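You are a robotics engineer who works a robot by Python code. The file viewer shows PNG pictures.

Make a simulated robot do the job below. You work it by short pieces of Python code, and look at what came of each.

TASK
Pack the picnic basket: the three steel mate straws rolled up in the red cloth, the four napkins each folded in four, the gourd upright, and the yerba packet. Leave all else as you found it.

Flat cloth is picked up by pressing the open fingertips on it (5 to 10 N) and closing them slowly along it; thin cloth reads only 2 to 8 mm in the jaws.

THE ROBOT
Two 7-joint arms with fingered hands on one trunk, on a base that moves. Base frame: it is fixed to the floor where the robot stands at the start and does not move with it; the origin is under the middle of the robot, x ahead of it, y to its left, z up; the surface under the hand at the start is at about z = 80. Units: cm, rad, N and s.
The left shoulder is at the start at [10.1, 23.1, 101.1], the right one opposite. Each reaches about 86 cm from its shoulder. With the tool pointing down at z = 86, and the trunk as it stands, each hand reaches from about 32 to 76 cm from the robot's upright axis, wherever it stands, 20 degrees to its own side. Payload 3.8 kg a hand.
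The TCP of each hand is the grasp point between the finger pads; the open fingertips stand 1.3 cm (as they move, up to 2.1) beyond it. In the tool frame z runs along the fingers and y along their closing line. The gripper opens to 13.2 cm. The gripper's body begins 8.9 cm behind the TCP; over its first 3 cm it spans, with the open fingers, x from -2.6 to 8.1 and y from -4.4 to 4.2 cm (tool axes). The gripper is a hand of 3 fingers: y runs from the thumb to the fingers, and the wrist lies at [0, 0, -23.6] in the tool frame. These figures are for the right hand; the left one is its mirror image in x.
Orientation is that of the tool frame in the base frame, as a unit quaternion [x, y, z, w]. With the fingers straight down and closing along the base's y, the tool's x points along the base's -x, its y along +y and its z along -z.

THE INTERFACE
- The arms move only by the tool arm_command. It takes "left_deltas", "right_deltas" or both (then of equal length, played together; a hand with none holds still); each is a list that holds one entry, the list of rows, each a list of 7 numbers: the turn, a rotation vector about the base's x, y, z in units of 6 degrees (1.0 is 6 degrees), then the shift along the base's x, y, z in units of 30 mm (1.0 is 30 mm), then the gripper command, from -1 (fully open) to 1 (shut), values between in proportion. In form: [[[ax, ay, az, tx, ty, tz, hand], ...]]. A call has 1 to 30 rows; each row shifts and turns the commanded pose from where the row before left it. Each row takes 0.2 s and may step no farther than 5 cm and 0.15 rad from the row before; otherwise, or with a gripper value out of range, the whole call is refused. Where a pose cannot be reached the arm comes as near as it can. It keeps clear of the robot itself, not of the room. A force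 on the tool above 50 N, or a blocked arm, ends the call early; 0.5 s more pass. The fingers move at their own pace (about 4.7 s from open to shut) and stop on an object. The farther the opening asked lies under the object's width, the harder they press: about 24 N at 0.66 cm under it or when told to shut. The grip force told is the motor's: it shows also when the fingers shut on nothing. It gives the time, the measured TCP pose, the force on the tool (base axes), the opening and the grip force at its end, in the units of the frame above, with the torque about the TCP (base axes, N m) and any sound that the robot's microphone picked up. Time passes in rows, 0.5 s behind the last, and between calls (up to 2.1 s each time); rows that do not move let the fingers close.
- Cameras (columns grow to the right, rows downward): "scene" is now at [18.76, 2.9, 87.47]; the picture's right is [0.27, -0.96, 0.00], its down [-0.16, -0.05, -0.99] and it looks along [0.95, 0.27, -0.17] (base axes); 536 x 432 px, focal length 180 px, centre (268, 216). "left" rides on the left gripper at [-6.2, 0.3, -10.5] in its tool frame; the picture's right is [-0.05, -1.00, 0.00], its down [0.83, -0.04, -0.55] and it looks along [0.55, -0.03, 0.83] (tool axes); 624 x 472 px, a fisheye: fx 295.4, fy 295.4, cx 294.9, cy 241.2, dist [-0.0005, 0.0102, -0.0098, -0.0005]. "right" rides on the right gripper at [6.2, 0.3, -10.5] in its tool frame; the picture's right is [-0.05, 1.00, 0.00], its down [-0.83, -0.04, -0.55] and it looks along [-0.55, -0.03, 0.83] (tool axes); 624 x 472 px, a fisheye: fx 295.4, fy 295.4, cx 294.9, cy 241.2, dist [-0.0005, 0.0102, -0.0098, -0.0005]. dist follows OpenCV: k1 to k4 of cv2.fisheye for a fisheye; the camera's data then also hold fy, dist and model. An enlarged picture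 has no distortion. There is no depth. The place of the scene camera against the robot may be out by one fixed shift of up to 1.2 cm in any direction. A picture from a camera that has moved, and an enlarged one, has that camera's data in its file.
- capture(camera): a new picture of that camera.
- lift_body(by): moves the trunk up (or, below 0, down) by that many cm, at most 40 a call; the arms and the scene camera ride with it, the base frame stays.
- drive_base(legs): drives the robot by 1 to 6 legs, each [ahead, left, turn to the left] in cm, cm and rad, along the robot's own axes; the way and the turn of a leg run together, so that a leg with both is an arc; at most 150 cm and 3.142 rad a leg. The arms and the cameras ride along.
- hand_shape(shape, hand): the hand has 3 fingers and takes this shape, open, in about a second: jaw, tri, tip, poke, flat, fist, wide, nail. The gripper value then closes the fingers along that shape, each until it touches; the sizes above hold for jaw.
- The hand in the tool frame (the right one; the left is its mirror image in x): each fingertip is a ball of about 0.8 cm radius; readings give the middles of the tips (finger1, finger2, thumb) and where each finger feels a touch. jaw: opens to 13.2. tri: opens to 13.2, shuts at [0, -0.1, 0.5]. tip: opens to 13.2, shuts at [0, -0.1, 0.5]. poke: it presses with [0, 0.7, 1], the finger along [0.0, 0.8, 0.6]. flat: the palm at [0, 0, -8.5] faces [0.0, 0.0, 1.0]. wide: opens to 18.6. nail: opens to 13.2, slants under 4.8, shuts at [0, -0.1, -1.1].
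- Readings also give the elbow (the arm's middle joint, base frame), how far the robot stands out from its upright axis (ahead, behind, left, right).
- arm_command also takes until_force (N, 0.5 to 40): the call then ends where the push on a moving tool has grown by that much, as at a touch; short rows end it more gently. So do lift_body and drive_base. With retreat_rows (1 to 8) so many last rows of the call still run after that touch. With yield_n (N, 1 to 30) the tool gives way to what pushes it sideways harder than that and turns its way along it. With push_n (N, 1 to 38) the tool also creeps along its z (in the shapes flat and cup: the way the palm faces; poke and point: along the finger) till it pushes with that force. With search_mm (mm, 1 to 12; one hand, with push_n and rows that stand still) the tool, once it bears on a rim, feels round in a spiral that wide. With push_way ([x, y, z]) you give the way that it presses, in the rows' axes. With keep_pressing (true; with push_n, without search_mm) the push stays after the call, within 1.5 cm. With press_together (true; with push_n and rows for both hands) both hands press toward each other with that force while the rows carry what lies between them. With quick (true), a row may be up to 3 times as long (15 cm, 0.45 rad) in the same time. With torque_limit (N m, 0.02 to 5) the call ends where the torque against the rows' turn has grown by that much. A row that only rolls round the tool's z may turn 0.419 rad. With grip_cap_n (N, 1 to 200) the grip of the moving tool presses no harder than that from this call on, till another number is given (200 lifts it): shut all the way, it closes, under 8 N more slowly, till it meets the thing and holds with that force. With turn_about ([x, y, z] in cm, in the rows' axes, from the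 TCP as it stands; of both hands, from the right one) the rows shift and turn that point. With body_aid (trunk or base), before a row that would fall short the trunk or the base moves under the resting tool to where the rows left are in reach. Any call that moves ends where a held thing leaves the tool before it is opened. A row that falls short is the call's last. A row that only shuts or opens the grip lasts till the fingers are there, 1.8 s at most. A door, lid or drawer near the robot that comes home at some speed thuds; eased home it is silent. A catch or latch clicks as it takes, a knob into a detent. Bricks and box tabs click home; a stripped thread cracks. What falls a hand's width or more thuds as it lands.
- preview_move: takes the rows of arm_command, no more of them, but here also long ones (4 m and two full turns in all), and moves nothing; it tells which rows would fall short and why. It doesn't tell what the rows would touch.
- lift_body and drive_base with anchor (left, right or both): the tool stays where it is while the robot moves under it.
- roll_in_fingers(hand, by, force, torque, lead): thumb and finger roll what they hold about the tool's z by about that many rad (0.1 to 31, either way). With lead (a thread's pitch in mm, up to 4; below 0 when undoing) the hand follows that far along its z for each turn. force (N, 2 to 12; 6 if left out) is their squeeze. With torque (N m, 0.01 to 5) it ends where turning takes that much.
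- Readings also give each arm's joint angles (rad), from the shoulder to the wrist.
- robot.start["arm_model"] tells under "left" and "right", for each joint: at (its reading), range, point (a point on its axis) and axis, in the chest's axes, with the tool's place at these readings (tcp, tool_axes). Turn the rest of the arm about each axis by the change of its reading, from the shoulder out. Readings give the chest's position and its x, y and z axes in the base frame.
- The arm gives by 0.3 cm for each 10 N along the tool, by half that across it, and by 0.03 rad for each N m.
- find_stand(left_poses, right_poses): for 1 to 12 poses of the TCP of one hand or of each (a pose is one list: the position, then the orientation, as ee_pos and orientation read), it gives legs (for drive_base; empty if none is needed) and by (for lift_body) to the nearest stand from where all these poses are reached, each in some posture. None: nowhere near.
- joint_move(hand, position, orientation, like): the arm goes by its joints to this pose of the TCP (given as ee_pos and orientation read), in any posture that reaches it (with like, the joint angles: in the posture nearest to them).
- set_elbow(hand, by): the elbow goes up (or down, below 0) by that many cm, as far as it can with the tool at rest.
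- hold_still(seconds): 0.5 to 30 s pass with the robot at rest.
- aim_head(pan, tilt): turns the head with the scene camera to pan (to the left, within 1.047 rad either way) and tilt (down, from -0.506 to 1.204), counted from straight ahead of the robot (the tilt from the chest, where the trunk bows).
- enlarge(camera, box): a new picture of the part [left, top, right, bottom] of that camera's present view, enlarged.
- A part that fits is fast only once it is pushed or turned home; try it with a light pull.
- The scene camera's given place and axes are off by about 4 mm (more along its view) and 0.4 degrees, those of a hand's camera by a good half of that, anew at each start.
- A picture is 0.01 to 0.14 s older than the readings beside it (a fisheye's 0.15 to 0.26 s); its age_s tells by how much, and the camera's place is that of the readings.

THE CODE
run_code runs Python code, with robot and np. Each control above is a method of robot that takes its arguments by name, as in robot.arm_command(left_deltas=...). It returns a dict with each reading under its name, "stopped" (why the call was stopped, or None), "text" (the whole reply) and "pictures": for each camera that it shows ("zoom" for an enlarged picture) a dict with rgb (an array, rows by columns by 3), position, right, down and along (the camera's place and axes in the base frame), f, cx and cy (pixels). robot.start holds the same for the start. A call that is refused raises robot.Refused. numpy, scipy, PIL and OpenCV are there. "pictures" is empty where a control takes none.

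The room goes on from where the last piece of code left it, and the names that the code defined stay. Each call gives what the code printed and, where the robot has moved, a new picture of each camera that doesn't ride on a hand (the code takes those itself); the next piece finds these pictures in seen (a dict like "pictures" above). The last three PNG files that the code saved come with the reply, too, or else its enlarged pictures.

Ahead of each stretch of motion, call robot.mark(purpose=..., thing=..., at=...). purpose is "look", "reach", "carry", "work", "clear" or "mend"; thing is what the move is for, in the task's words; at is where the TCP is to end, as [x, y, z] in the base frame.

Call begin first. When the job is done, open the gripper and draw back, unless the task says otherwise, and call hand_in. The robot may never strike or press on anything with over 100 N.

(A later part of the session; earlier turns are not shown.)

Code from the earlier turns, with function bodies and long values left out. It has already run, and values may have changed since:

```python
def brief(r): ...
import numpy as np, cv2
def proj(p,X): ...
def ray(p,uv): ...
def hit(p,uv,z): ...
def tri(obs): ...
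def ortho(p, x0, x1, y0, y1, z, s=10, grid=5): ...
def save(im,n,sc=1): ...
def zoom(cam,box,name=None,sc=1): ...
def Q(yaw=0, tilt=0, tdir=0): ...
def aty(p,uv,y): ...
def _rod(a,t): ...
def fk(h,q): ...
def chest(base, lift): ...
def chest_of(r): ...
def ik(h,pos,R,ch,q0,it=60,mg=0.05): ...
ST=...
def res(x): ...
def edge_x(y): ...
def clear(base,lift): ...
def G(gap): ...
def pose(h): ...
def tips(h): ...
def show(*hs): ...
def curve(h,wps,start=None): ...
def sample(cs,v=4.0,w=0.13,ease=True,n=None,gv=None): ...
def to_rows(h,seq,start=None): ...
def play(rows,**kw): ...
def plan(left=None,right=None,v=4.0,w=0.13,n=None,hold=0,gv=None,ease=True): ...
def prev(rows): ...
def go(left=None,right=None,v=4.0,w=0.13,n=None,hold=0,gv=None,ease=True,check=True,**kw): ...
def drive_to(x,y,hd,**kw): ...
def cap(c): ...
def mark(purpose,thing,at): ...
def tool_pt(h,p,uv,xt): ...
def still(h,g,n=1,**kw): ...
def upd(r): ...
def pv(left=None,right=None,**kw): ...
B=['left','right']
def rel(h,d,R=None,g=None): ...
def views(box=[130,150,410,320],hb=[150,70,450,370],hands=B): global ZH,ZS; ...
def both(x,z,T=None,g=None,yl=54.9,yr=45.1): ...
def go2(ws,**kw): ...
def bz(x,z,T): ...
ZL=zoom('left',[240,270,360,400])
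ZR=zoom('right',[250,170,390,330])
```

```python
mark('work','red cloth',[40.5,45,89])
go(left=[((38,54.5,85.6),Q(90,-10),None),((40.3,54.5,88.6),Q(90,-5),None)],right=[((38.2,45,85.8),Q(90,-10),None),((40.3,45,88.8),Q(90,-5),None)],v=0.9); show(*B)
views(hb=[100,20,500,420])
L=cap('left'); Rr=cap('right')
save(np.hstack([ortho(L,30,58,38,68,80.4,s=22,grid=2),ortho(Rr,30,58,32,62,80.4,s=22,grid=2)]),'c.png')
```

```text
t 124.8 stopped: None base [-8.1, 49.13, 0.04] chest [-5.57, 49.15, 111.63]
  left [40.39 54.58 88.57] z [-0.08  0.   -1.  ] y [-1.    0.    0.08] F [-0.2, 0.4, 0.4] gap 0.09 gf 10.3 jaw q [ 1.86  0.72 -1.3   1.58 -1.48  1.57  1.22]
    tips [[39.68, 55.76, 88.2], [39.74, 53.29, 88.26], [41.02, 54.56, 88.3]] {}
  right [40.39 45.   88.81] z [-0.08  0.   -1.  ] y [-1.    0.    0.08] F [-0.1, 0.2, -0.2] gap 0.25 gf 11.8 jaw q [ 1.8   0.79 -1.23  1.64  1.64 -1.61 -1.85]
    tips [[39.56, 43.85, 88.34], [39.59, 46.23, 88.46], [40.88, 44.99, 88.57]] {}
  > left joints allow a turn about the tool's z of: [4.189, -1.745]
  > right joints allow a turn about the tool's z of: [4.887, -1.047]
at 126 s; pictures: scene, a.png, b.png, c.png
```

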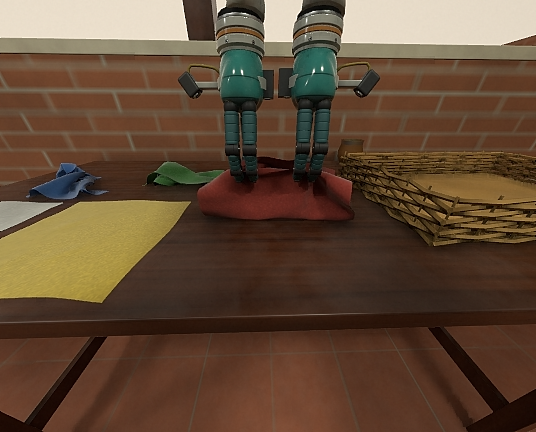

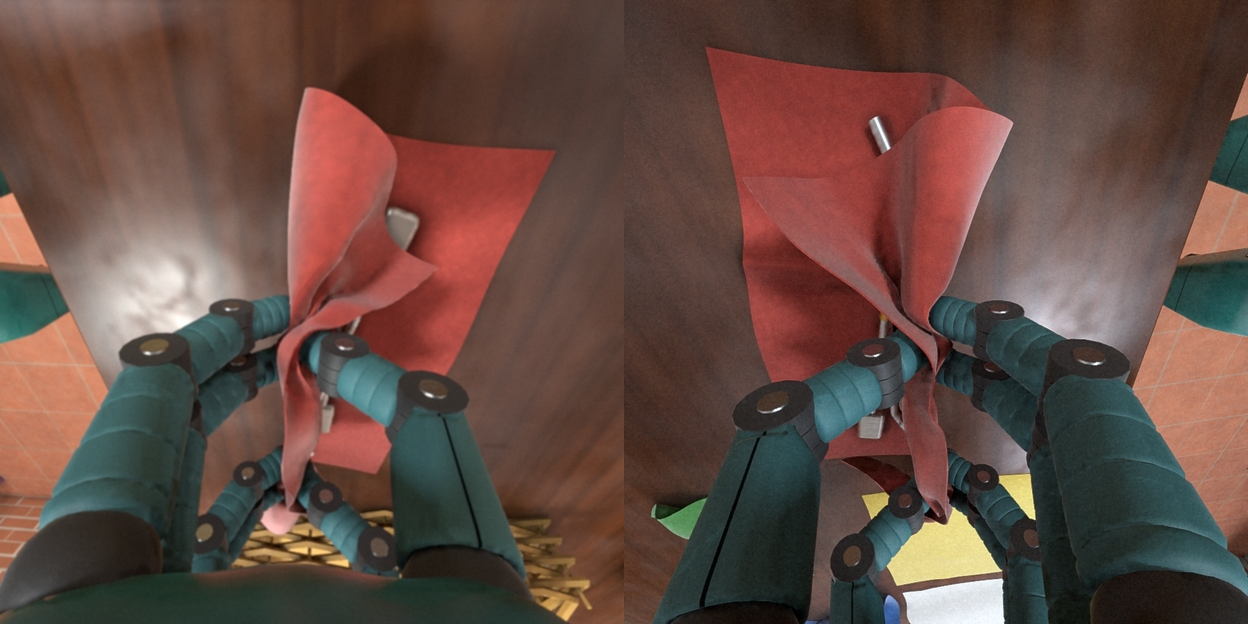

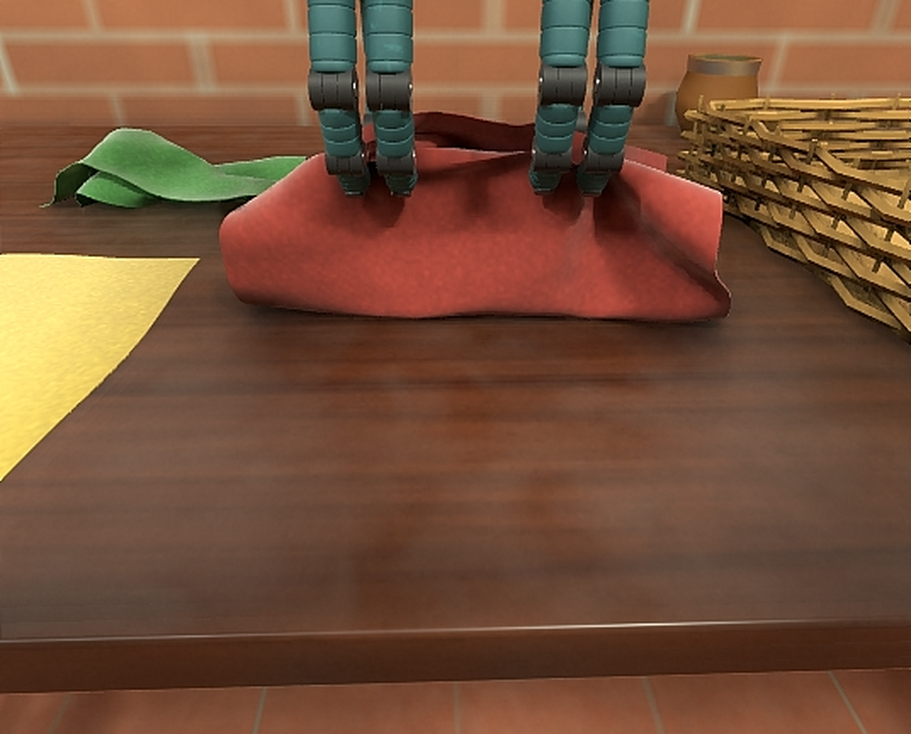

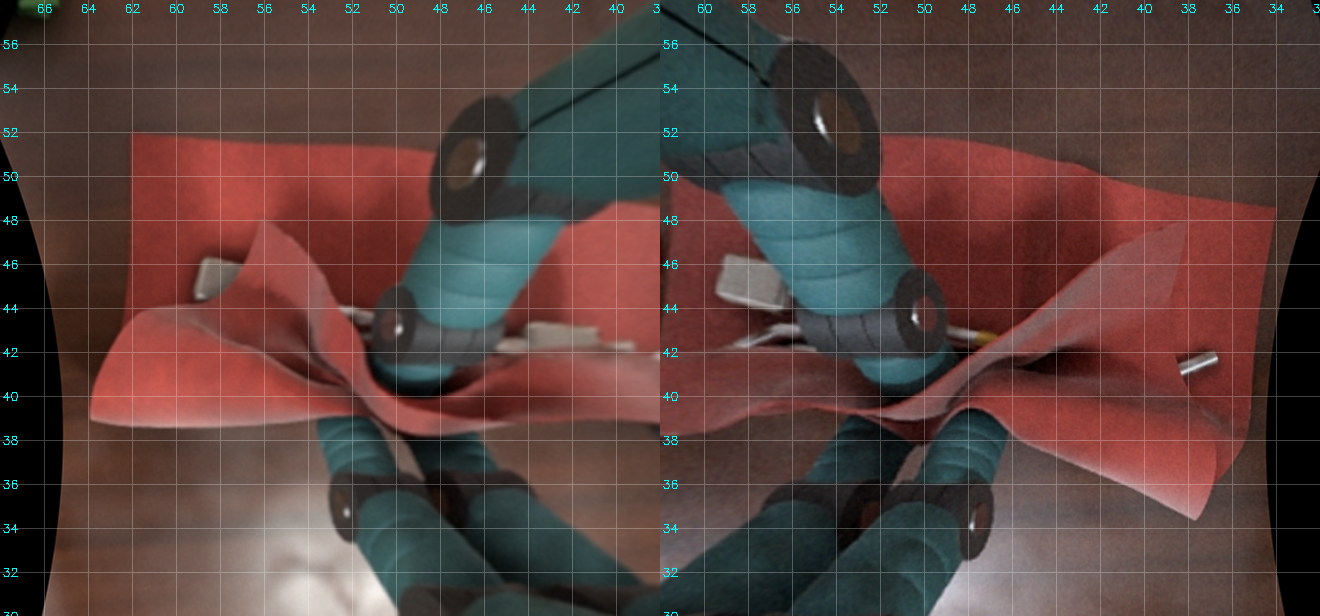

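```python
mark('work','red cloth',[31.3,45,82])
go2([both(36,87.6,0,yl=54.5,yr=45),both(32.6,84.6,5,yl=54.5,yr=45),both(31.0,82.2,5,yl=54.5,yr=45)],v=1.5); show(*B)
L=cap('left'); Rr=cap('right')
save(np.hstack([L['rgb'],Rr['rgb']]),'a.png',1.2)
save(np.hstack([ortho(L,26,56,38,68,80.4,s=22,grid=2),ortho(Rr,26,56,32,62,80.4,s=22,grid=2)]),'c.png')
```

```text
t 128.1 stopped: None base [-8.1, 49.13, 0.04] chest [-5.57, 49.15, 111.63]
  left [30.98 54.43 82.16] z [ 0.08  0.   -1.  ] y [-1.   -0.   -0.08] F [-0.2, 0.4, 0.3] gap 0.09 gf 10.1 jaw q [ 1.75  0.78 -1.4   2.08 -1.79  1.45  1.66]
    tips [[30.34, 55.61, 81.68], [30.39, 53.14, 81.75], [31.65, 54.41, 81.99]] {}
  right [30.98 44.98 82.11] z [ 0.08  0.   -1.  ] y [-1.    0.   -0.08] F [0.6, 0.1, 0.2] gap 0.22 gf 12.1 jaw q [ 1.67  0.82 -1.33  2.12  1.32 -1.51 -1.42]
    tips [[30.24, 43.83, 81.51], [30.25, 46.21, 81.63], [31.5, 44.97, 81.95]] {}
  > left joints allow a turn about the tool's z of: [4.712, -1.571]
  > right joints allow a turn about the tool's z of: [4.538, -1.571]
at 128 s; pictures: scene, a.png, c.png
```

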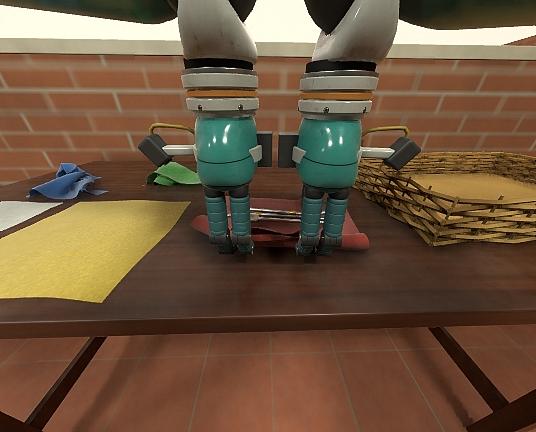

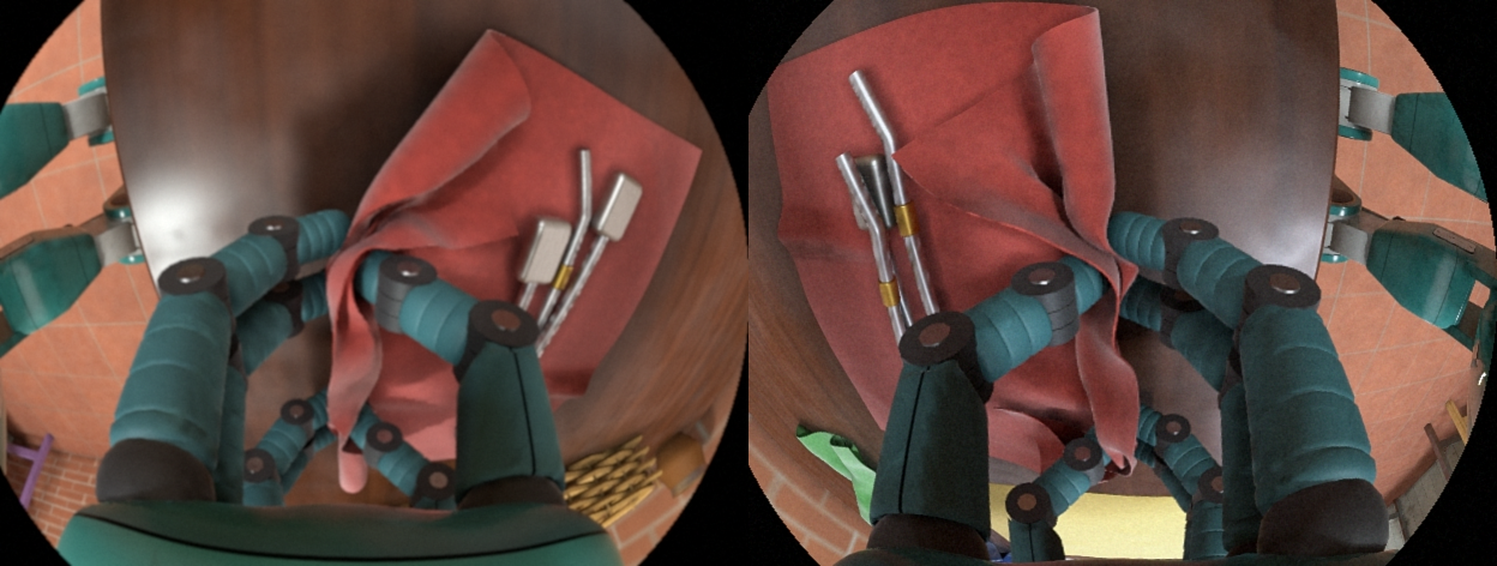

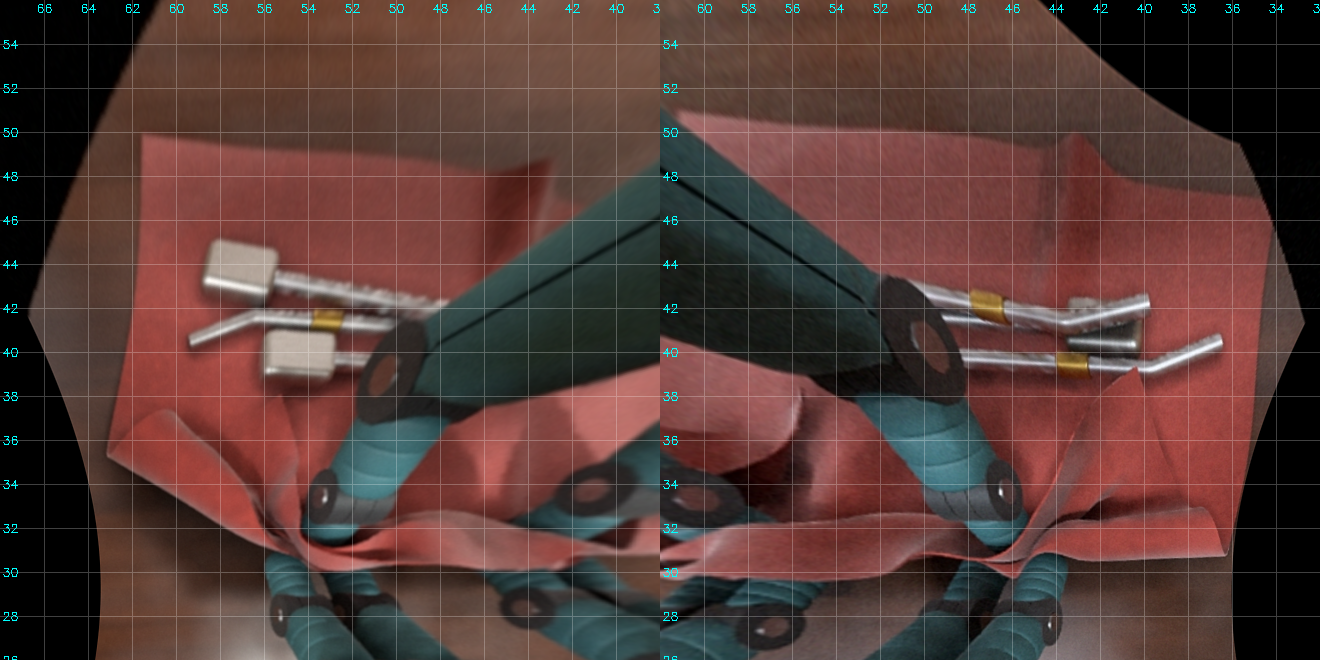

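```python
mark('clear','red cloth',[29,45,86])
go2([both(29.7,82.4,5,G(2.4),yl=54.5,yr=45),both(28.6,83.4,5,G(2.8),yl=54.5,yr=45)],n=4)
mark('reach','far edge of the red cloth',[46,39.5,88])
go(left=[((29.5,54,87),None,None),((37,51,87),Q(90,15),G(3.0)),((40.4,50.4,85),Q(90,22),None)],right=[((29.5,44,87),None,None),((39,40,89),Q(90,0),G(3.6)),((46,39.5,88),Q(90,-2),None)],v=2.5); show(*B)
L=cap('left'); Rr=cap('right')
save(np.hstack([L['rgb'],Rr['rgb']]),'a.png',1.2)
save(np.hstack([ortho(L,26,56,38,68,80.6,s=22,grid=2),ortho(Rr,26,56,32,62,80.4,s=22,grid=2)]),'c.png')
```

```text
t 132.0 stopped: None base [-8.1, 49.12, 0.04] chest [-5.6, 49.16, 111.65]
  left [40.39 50.37 84.97] z [ 0.37  0.   -0.93] y [-0.93 -0.   -0.37] F [-0.7, -0.8, 0.4] gap 2.79 gf 0.0 jaw q [ 1.86  0.67 -1.45  1.91 -2.02  1.43  1.67]
    tips [[38.41, 51.51, 83.51], [38.51, 49.15, 83.6], [42.84, 50.39, 85.5]] {}
  right [46.04 39.46 88.03] z [-0.04  0.   -1.  ] y [-1.   -0.    0.04] F [0.3, 0.0, 0.1] gap 3.5 gf 0.1 jaw q [ 1.77  0.87 -1.24  1.53  1.59 -1.58 -2.06]
    tips [[43.46, 38.23, 87.56], [43.43, 40.74, 87.58], [48.74, 39.48, 87.54]] {}
  > left joints allow a turn about the tool's z of: [4.887, -1.745]
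  > right joints allow a turn about the tool's z of: [5.061, -0.873]
at 132 s; pictures: scene, a.png, c.png
```

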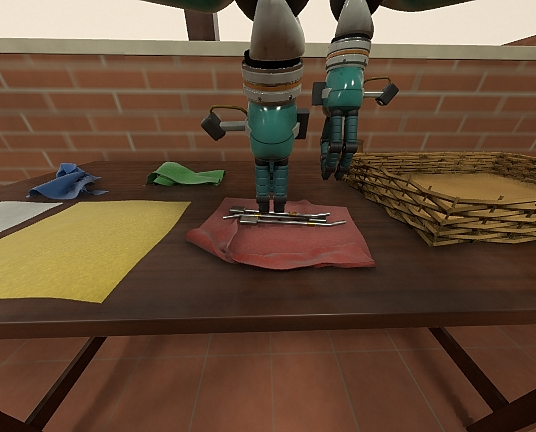

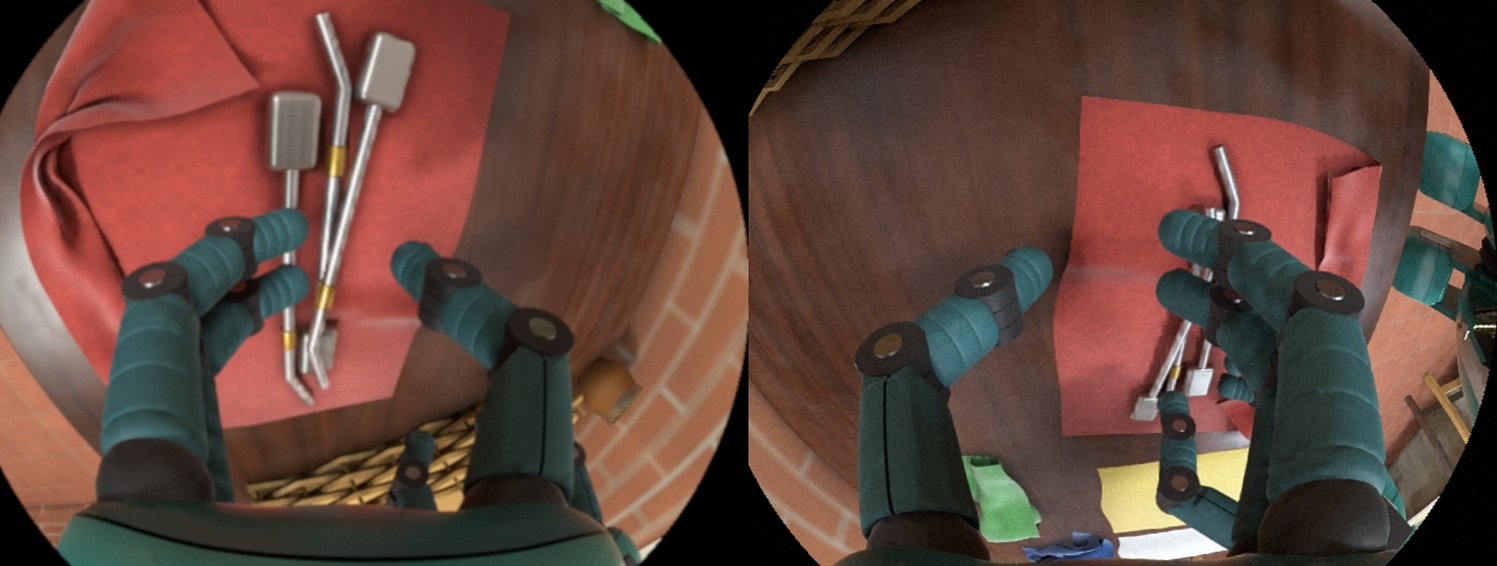

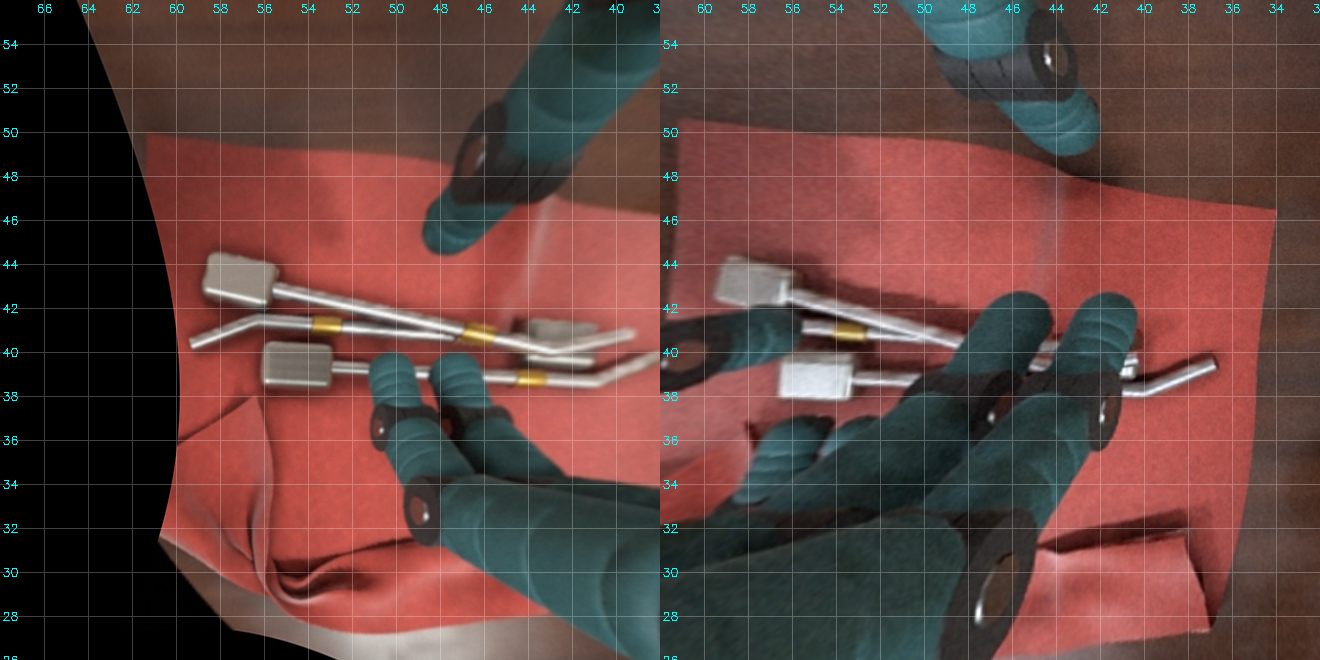

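```python
mark('work','steel mate straw on the red cloth',[40.45,53.2,82.4])
go(left=[((40.3,50.4,82.45),None,None)],n=3)
go(left=[((40.45,53.2,82.45),None,None)],n=5,until_force=5); show('left')
mark('reach','far edge of the red cloth',[47,53.5,85])
go(left=[((40.3,52.9,85),None,None),((47,53.5,85.5),Q(96,-2),G(3.6))],right=[((45.5,41,87),None,None),((45,42.5,85.5),Q(96,-2),G(3.6))],v=2.5); show(*B)
L=cap('left'); Rr=cap('right')
save(np.hstack([L['rgb'],Rr['rgb']]),'a.png',1.2)
save(np.hstack([ortho(L,34,56,44,66,80.2,s=30,grid=1),ortho(Rr,34,56,32,54,80.2,s=30,grid=1)]),'c.png')
```

```text
t 134.6 stopped: None base [-8.1, 49.12, 0.04] chest [-5.59, 49.17, 111.65]
  left [40.46 53.17 82.43] z [ 0.38  0.   -0.93] y [-0.93 -0.   -0.38] F [-1.3, -0.7, 0.3] gap 2.79 gf 0.0 jaw q [ 1.79  0.73 -1.48  1.95 -2.08  1.39  1.66]
    tips [[38.48, 54.32, 80.97], [38.58, 51.96, 81.06], [42.91, 53.19, 82.96]] {}
  > left joints allow a turn about the tool's z of: [5.061, -1.92]
t 136.5 stopped: None base [-8.1, 49.13, 0.04] chest [-5.59, 49.17, 111.65]
  left [47.   53.52 85.42] z [-0.04 -0.   -1.  ] y [-0.99 -0.1   0.04] F [-0.2, 0.5, -0.2] gap 3.38 gf 0.1 jaw q [ 1.84  0.59 -1.33  1.26 -1.55  1.52  1.13]
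    tips [[44.21, 54.43, 85.0], [44.45, 52.12, 84.93], [49.67, 53.8, 84.77]] {}
  right [45.02 42.53 85.49] z [-0.03 -0.   -1.  ] y [-0.99 -0.1   0.03] F [0.6, 0.1, 0.2] gap 3.5 gf 0.0 jaw q [ 1.75  0.79 -1.26  1.52  1.55 -1.55 -2.1 ]
    tips [[42.58, 41.04, 85.01], [42.29, 43.54, 85.03], [47.71, 42.83, 85.01]] {}
  > left joints allow a turn about the tool's z of: [4.014, -1.92]
  > right joints allow a turn about the tool's z of: [5.061, -0.873]
at 136 s; pictures: scene, a.png, c.png
```

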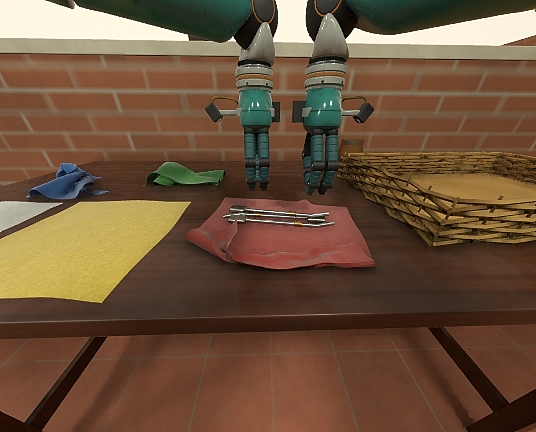

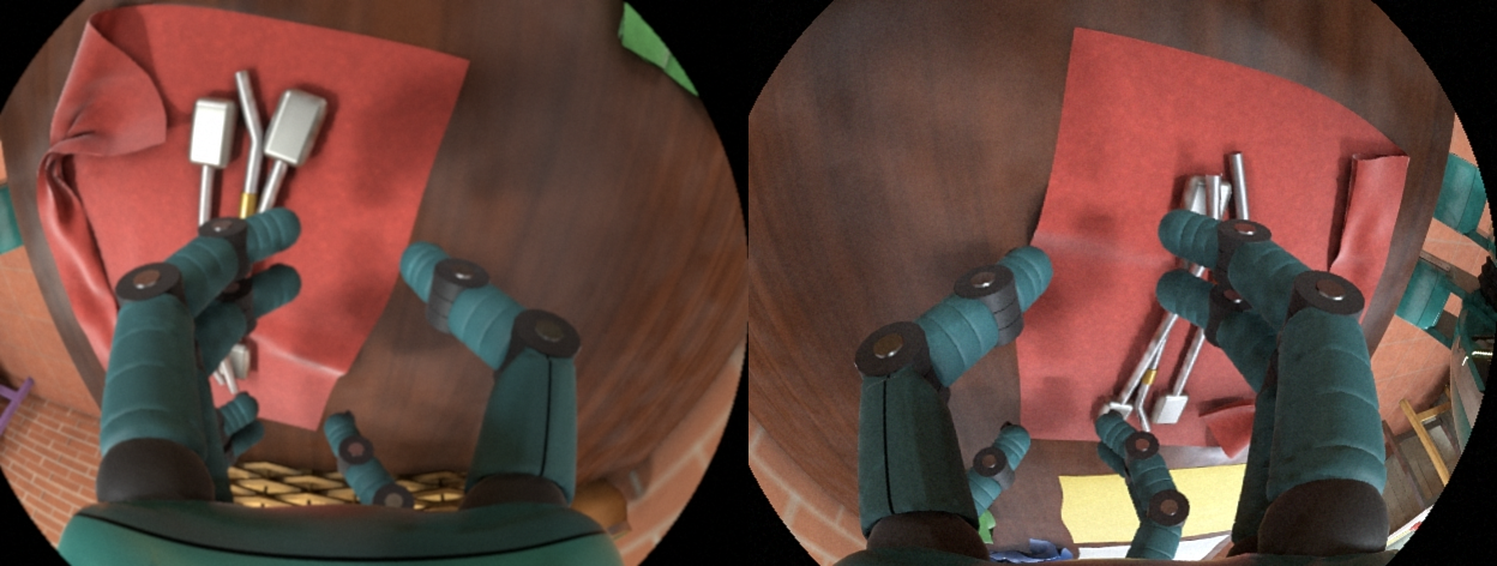

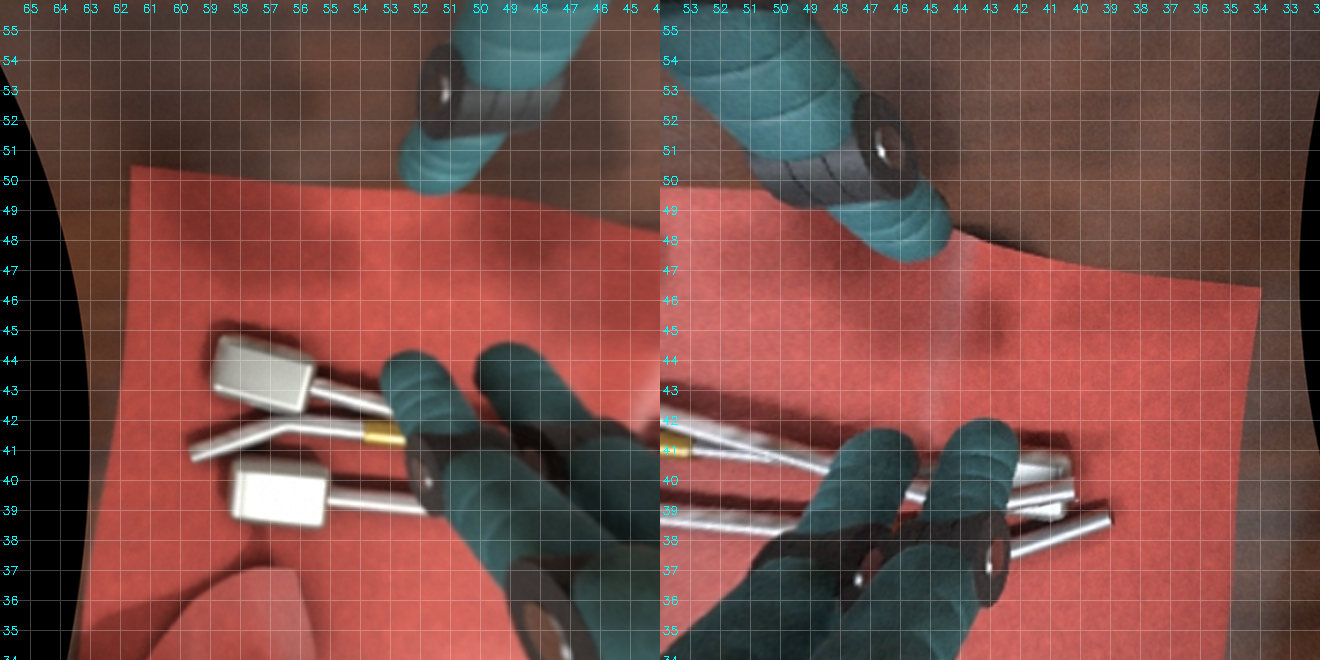

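```python
YAW=83
def QT(T,yaw=None):
    yaw=YAW if yaw is None else yaw
    return Q(yaw,T,yaw-90)
def pinch(hs,g0,shift=0.0,dT=-2.5,push=8,cap_n=12,yaws=None):
    # press, then close slowly; shift: part of the closing travel made up along the tool's -y (toward the thumb: +1 keeps the thumb still, -1 the fingers)
    still(hs,G(g0),3,push_n=push,grip_cap_n=cap_n); print('pressed',[(h,ST[h+'_wrist_force'],ST[h+'_wrist_torque'],ST[h+'_finger_gap']) for h in hs])
    n=int(np.ceil(g0/0.48)); rows={}
    for h in hs:
        p,R=pose(h); u=-R.apply([0,1,0]); u[2]=0; u/=np.linalg.norm(u); ax=np.cross([0,0,1],u)
        rows[h]=[[float(x) for x in ax*(-dT/n)/6]+[float(x) for x in u*shift*(g0/2/n)/3]+[G(g)] for g in np.linspace(g0,0,n+1)[1:]]+[[0,0,0,0,0,0,1]]*2
    return play(rows,push_n=push)
mark('reach','far edge of the red cloth',[44.9,42.6,81.3])
go(left=[((46.75,52.7,83.2),QT(-1.3),G(3.5)),((46.75,52.7,81.6),None,None)],right=[((44.9,42.6,83.2),QT(-1.3),G(3.5)),((44.9,42.6,81.6),None,None)],v=1.5)
mark('work','far edge of the red cloth',[43.8,42.7,81])
pinch(B,3.5,shift=-0.6); show(*B)
views(hb=[170,90,430,350])
```

```text
pressed [('left', [0.2, 1.5, 8.1], [-0.05, -0.12, 0.03], 3.47), ('right', [0.3, -1.3, 8.7], [-0.01, -0.04, -0.01], 3.56)]
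t 141.2 stopped: None base [-8.1, 49.13, 0.04] chest [-5.63, 49.17, 111.64]
  left [45.71 52.81 80.89] z [-0.06  0.01 -1.  ] y [-0.99  0.12  0.06] F [2.1, 0.5, 9.0] gap 0.68 gf 12.5 jaw q [ 1.78  0.55 -1.37  1.25 -1.59  1.47  0.93]
    tips [[45.22, 54.12, 80.63], [44.84, 51.74, 80.64], [46.36, 52.72, 80.81]] {}
  right [43.94 42.79 80.86] z [-0.06  0.01 -1.  ] y [-0.99  0.12  0.06] F [1.4, -1.4, 7.8] gap 0.9 gf 12.5 jaw q [ 1.67  0.76 -1.27  1.51  1.5  -1.49 -1.88]
    tips [[43.2, 41.72, 80.73], [43.45, 44.09, 80.62], [44.54, 42.74, 80.71]] {'right_touch': [None, None, [0.2, -0.75, 1.07]]}
  > left joints allow a turn about the tool's z of: [3.84, -2.094]
  > right joints allow a turn about the tool's z of: [4.887, -1.047]
at 141 s; pictures: scene, a.png, b.png
```

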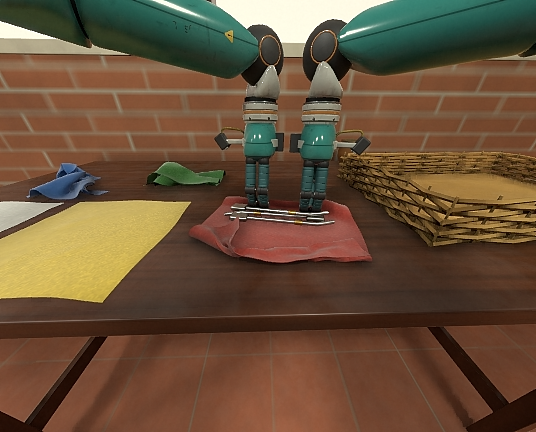

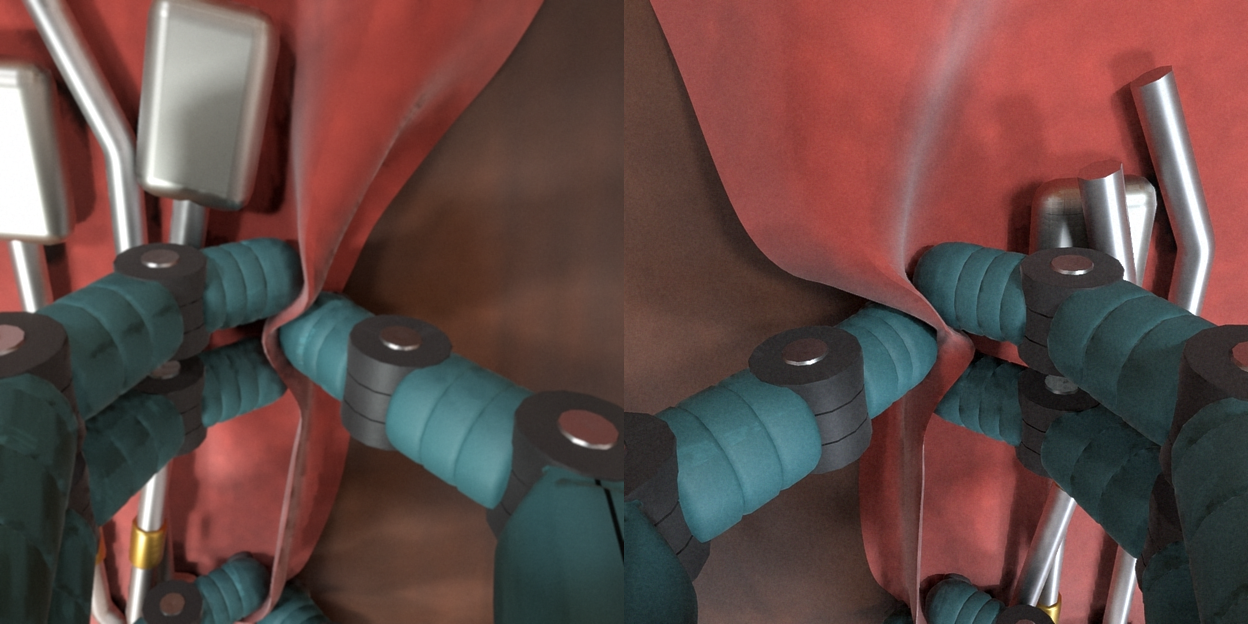

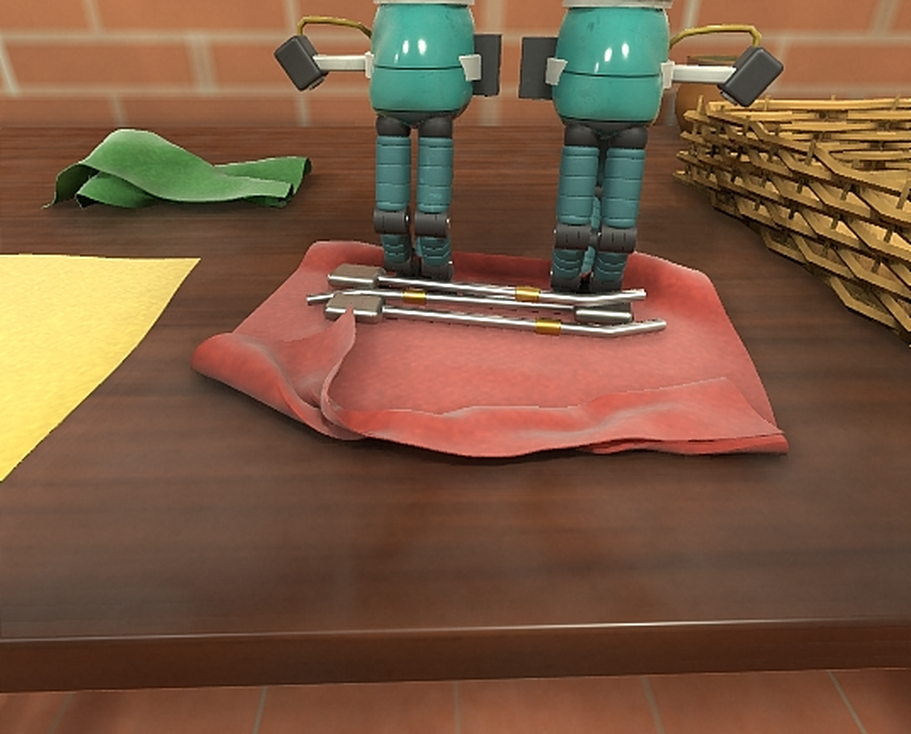

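```python
U=np.array([np.cos(np.radians(YAW-90)),np.sin(np.radians(YAW-90)),0])
PL,PR=pose('left')[0],pose('right')[0]
def wp(d,z,T=None,g=None):
    R=None if T is None else QT(T)
    return (np.r_[(PL+U*d)[:2],z],R,g),(np.r_[(PR+U*d)[:2],z],R,g)
mark('work','rolling the straws in the red cloth',wp(-5.6,83.1)[1][0])
go2([wp(-0.8,82.6,0),wp(-2.6,84.2,8),wp(-4.6,84.0,18),wp(-5.8,83.1,25)],v=0.9); show(*B)
views(hb=[100,20,500,420])
```

```text
t 143.7 stopped: None base [-8.1, 49.13, 0.04] chest [-5.56, 49.16, 111.64]
  left [39.86 53.59 82.7 ] z [ 0.42 -0.06 -0.91] y [-0.9   0.11 -0.42] F [-0.8, -1.3, 0.4] gap 0.53 gf 12.2 jaw q [ 1.75  0.78 -1.45  2.04 -2.17  1.38  1.57]
    tips [[39.58, 54.87, 82.16], [39.29, 52.44, 82.09], [40.47, 53.5, 82.94]] {}
  right [38.12 43.51 82.84] z [ 0.41 -0.06 -0.91] y [-0.9   0.12 -0.41] F [1.0, 0.9, 0.4] gap 0.53 gf 11.9 jaw q [ 1.69  0.81 -1.4   2.13  0.97 -1.58 -1.26]
    tips [[37.58, 42.38, 82.33], [37.79, 44.77, 82.25], [38.69, 43.4, 83.01]] {}
  > left joints allow a turn about the tool's z of: [5.411, -2.094]
  > right joints allow a turn about the tool's z of: [4.712, -2.443]
at 144 s; pictures: scene, a.png, b.png
```

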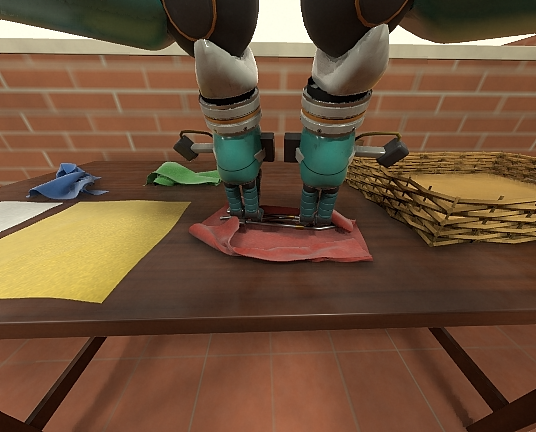

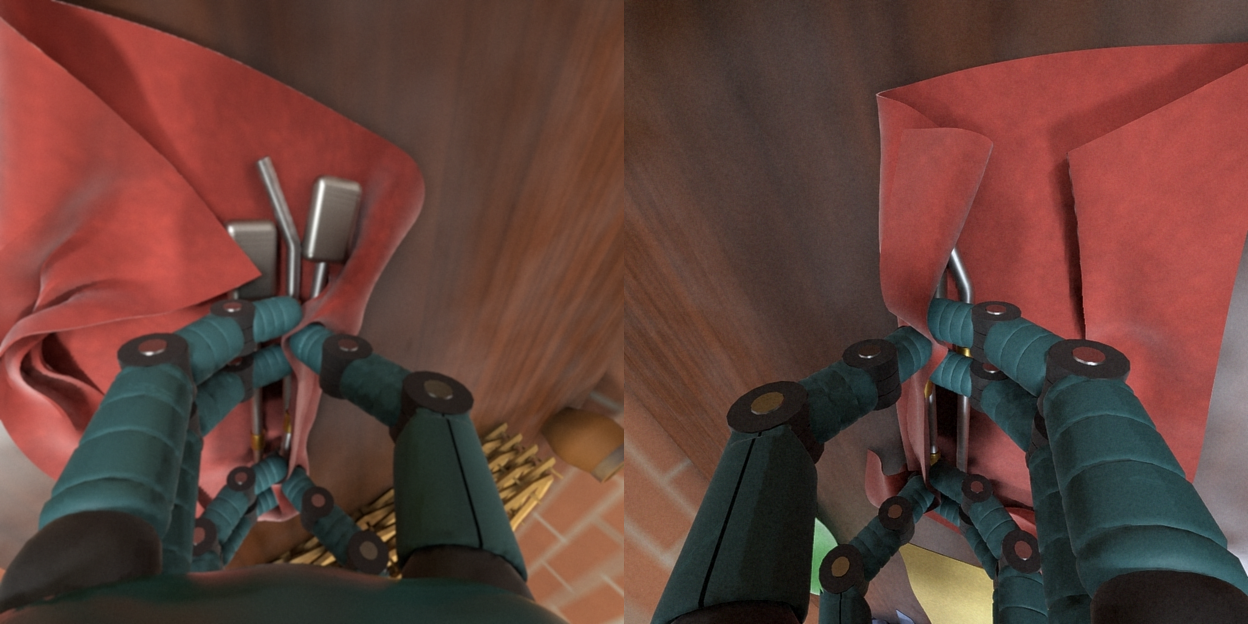

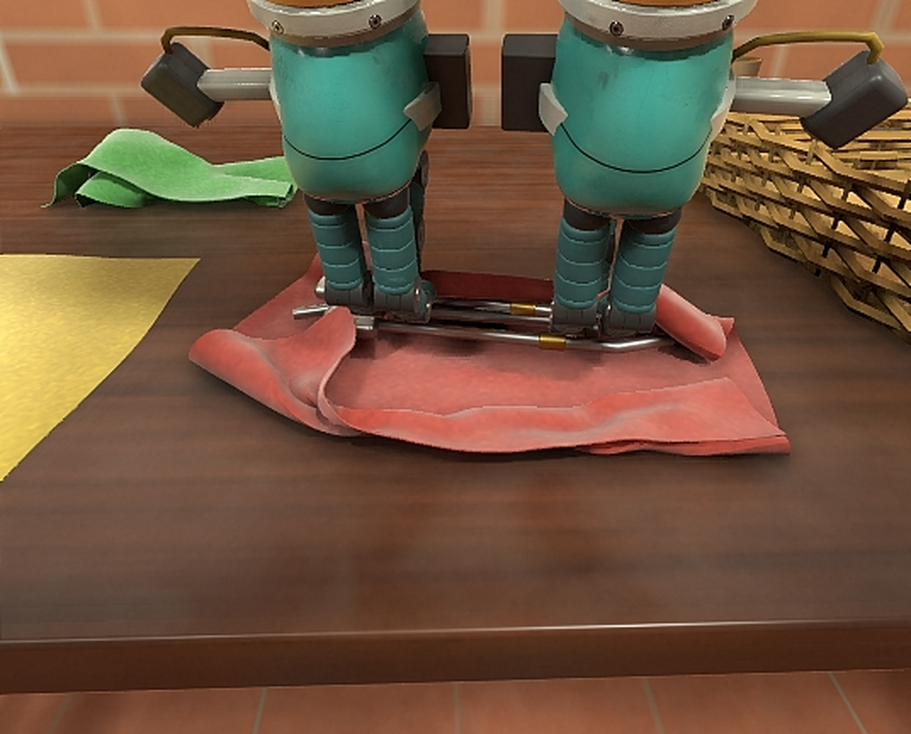

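```python
mark('work','rolling the straws in the red cloth',wp(-8,83)[1][0])
go(left=[wp(-6.4,84.8,22)[0],wp(-8.2,84.6,22)[0]],right=[wp(-6.4,83.8,22)[1],wp(-7.6,83.4,22)[1]],v=0.9); show(*B)
views(hb=[100,20,500,420])
```

```text
t 145.3 stopped: None base [-8.1, 49.12, 0.04] chest [-5.54, 49.18, 111.56]
  left [37.57 53.82 84.58] z [ 0.37 -0.04 -0.93] y [-0.92  0.11 -0.37] F [-0.7, -2.4, -0.1] gap 0.53 gf 12.0 jaw q [ 1.79  0.8  -1.43  2.1  -2.06  1.42  1.59]
    tips [[37.26, 55.11, 84.08], [36.98, 52.68, 83.98], [38.19, 53.73, 84.79]] {}
  right [36.31 43.69 83.32] z [ 0.38 -0.05 -0.93] y [-0.92  0.11 -0.38] F [0.9, 1.9, 0.7] gap 0.53 gf 11.8 jaw q [ 1.69  0.82 -1.38  2.17  1.02 -1.6  -1.24]
    tips [[35.76, 42.56, 82.83], [35.95, 44.95, 82.75], [36.89, 43.58, 83.46]] {}
  > left joints allow a turn about the tool's z of: [5.236, -1.92]
  > right joints allow a turn about the tool's z of: [4.538, -1.92]
at 146 s; pictures: scene, a.png, b.png
```

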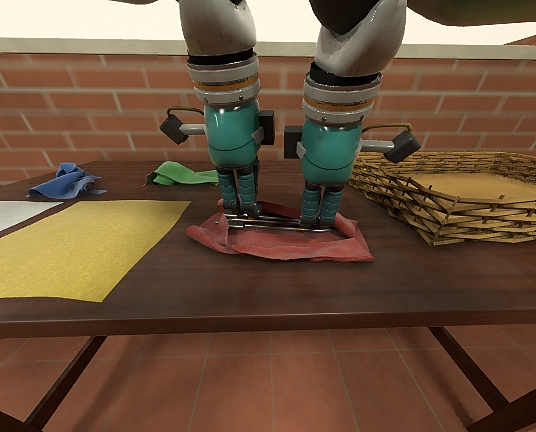

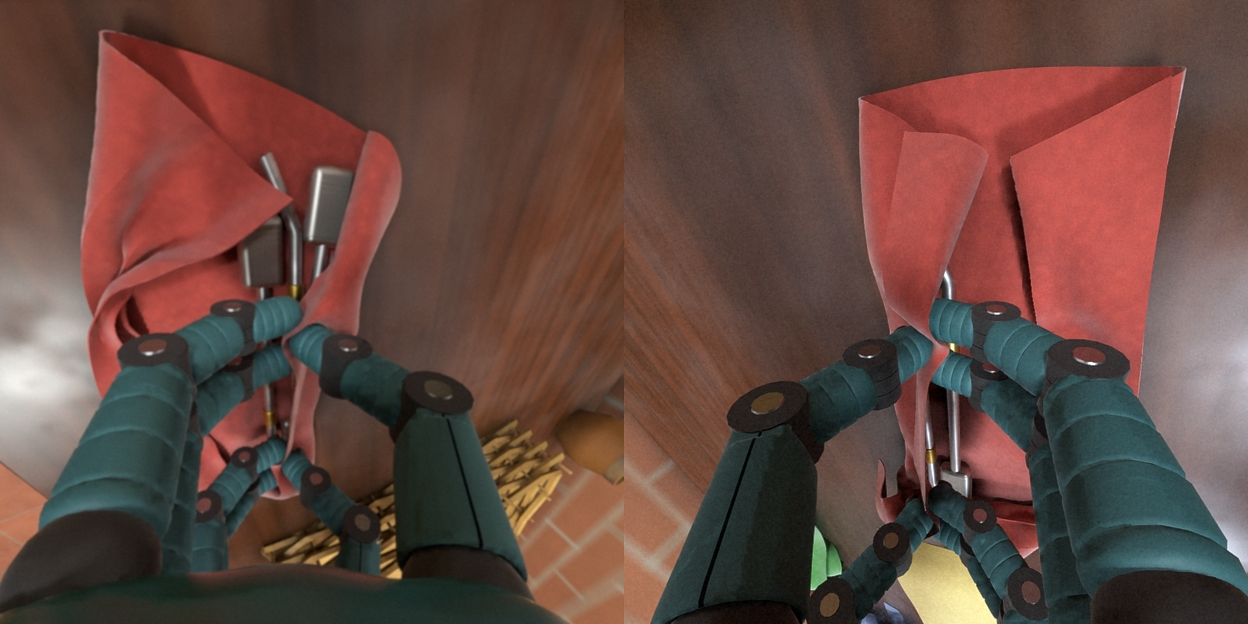

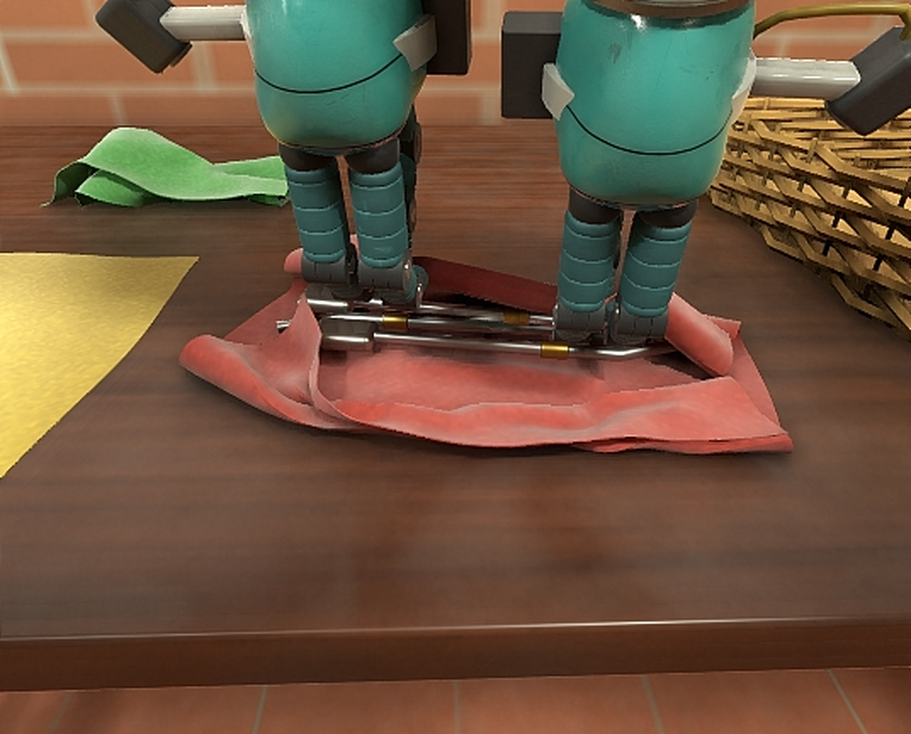

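```python
mark('work','rolling the straws in the red cloth',wp(-9.5,82.3)[1][0])
l1=wp(-9.6,83.8,18)[0]; l2=wp(-10.6,82.4,15)[0]
go(left=[(l1[0]+[0,-0.2,0],l1[1]),(l2[0]+[0,-0.3,0],l2[1])],right=[wp(-8.6,83.0,18)[1],wp(-9.3,82.2,15)[1]],v=0.9); show(*B)
views(hb=[100,20,500,420])
```

```text
t 147.2 stopped: None base [-8.1, 49.12, 0.04] chest [-5.54, 49.17, 111.55]
  left [35.23 53.8  82.42] z [ 0.25 -0.04 -0.97] y [-0.96  0.12 -0.26] F [-0.5, -0.2, 0.8] gap 0.53 gf 12.3 jaw q [ 1.76  0.79 -1.42  2.08 -1.97  1.41  1.55]
    tips [[34.87, 55.09, 81.96], [34.56, 52.66, 81.9], [35.87, 53.71, 82.55]] {}
  right [34.76 43.89 82.22] z [ 0.25 -0.03 -0.97] y [-0.96  0.12 -0.25] F [0.4, 0.6, 0.3] gap 0.53 gf 12.5 jaw q [ 1.68  0.83 -1.36  2.13  1.15 -1.54 -1.29]
    tips [[34.14, 42.77, 81.78], [34.32, 45.16, 81.73], [35.35, 43.78, 82.28]] {}
  > left joints allow a turn about the tool's z of: [4.712, -1.745]
  > right joints allow a turn about the tool's z of: [4.538, -1.745]
at 147 s; pictures: scene, a.png, b.png
```

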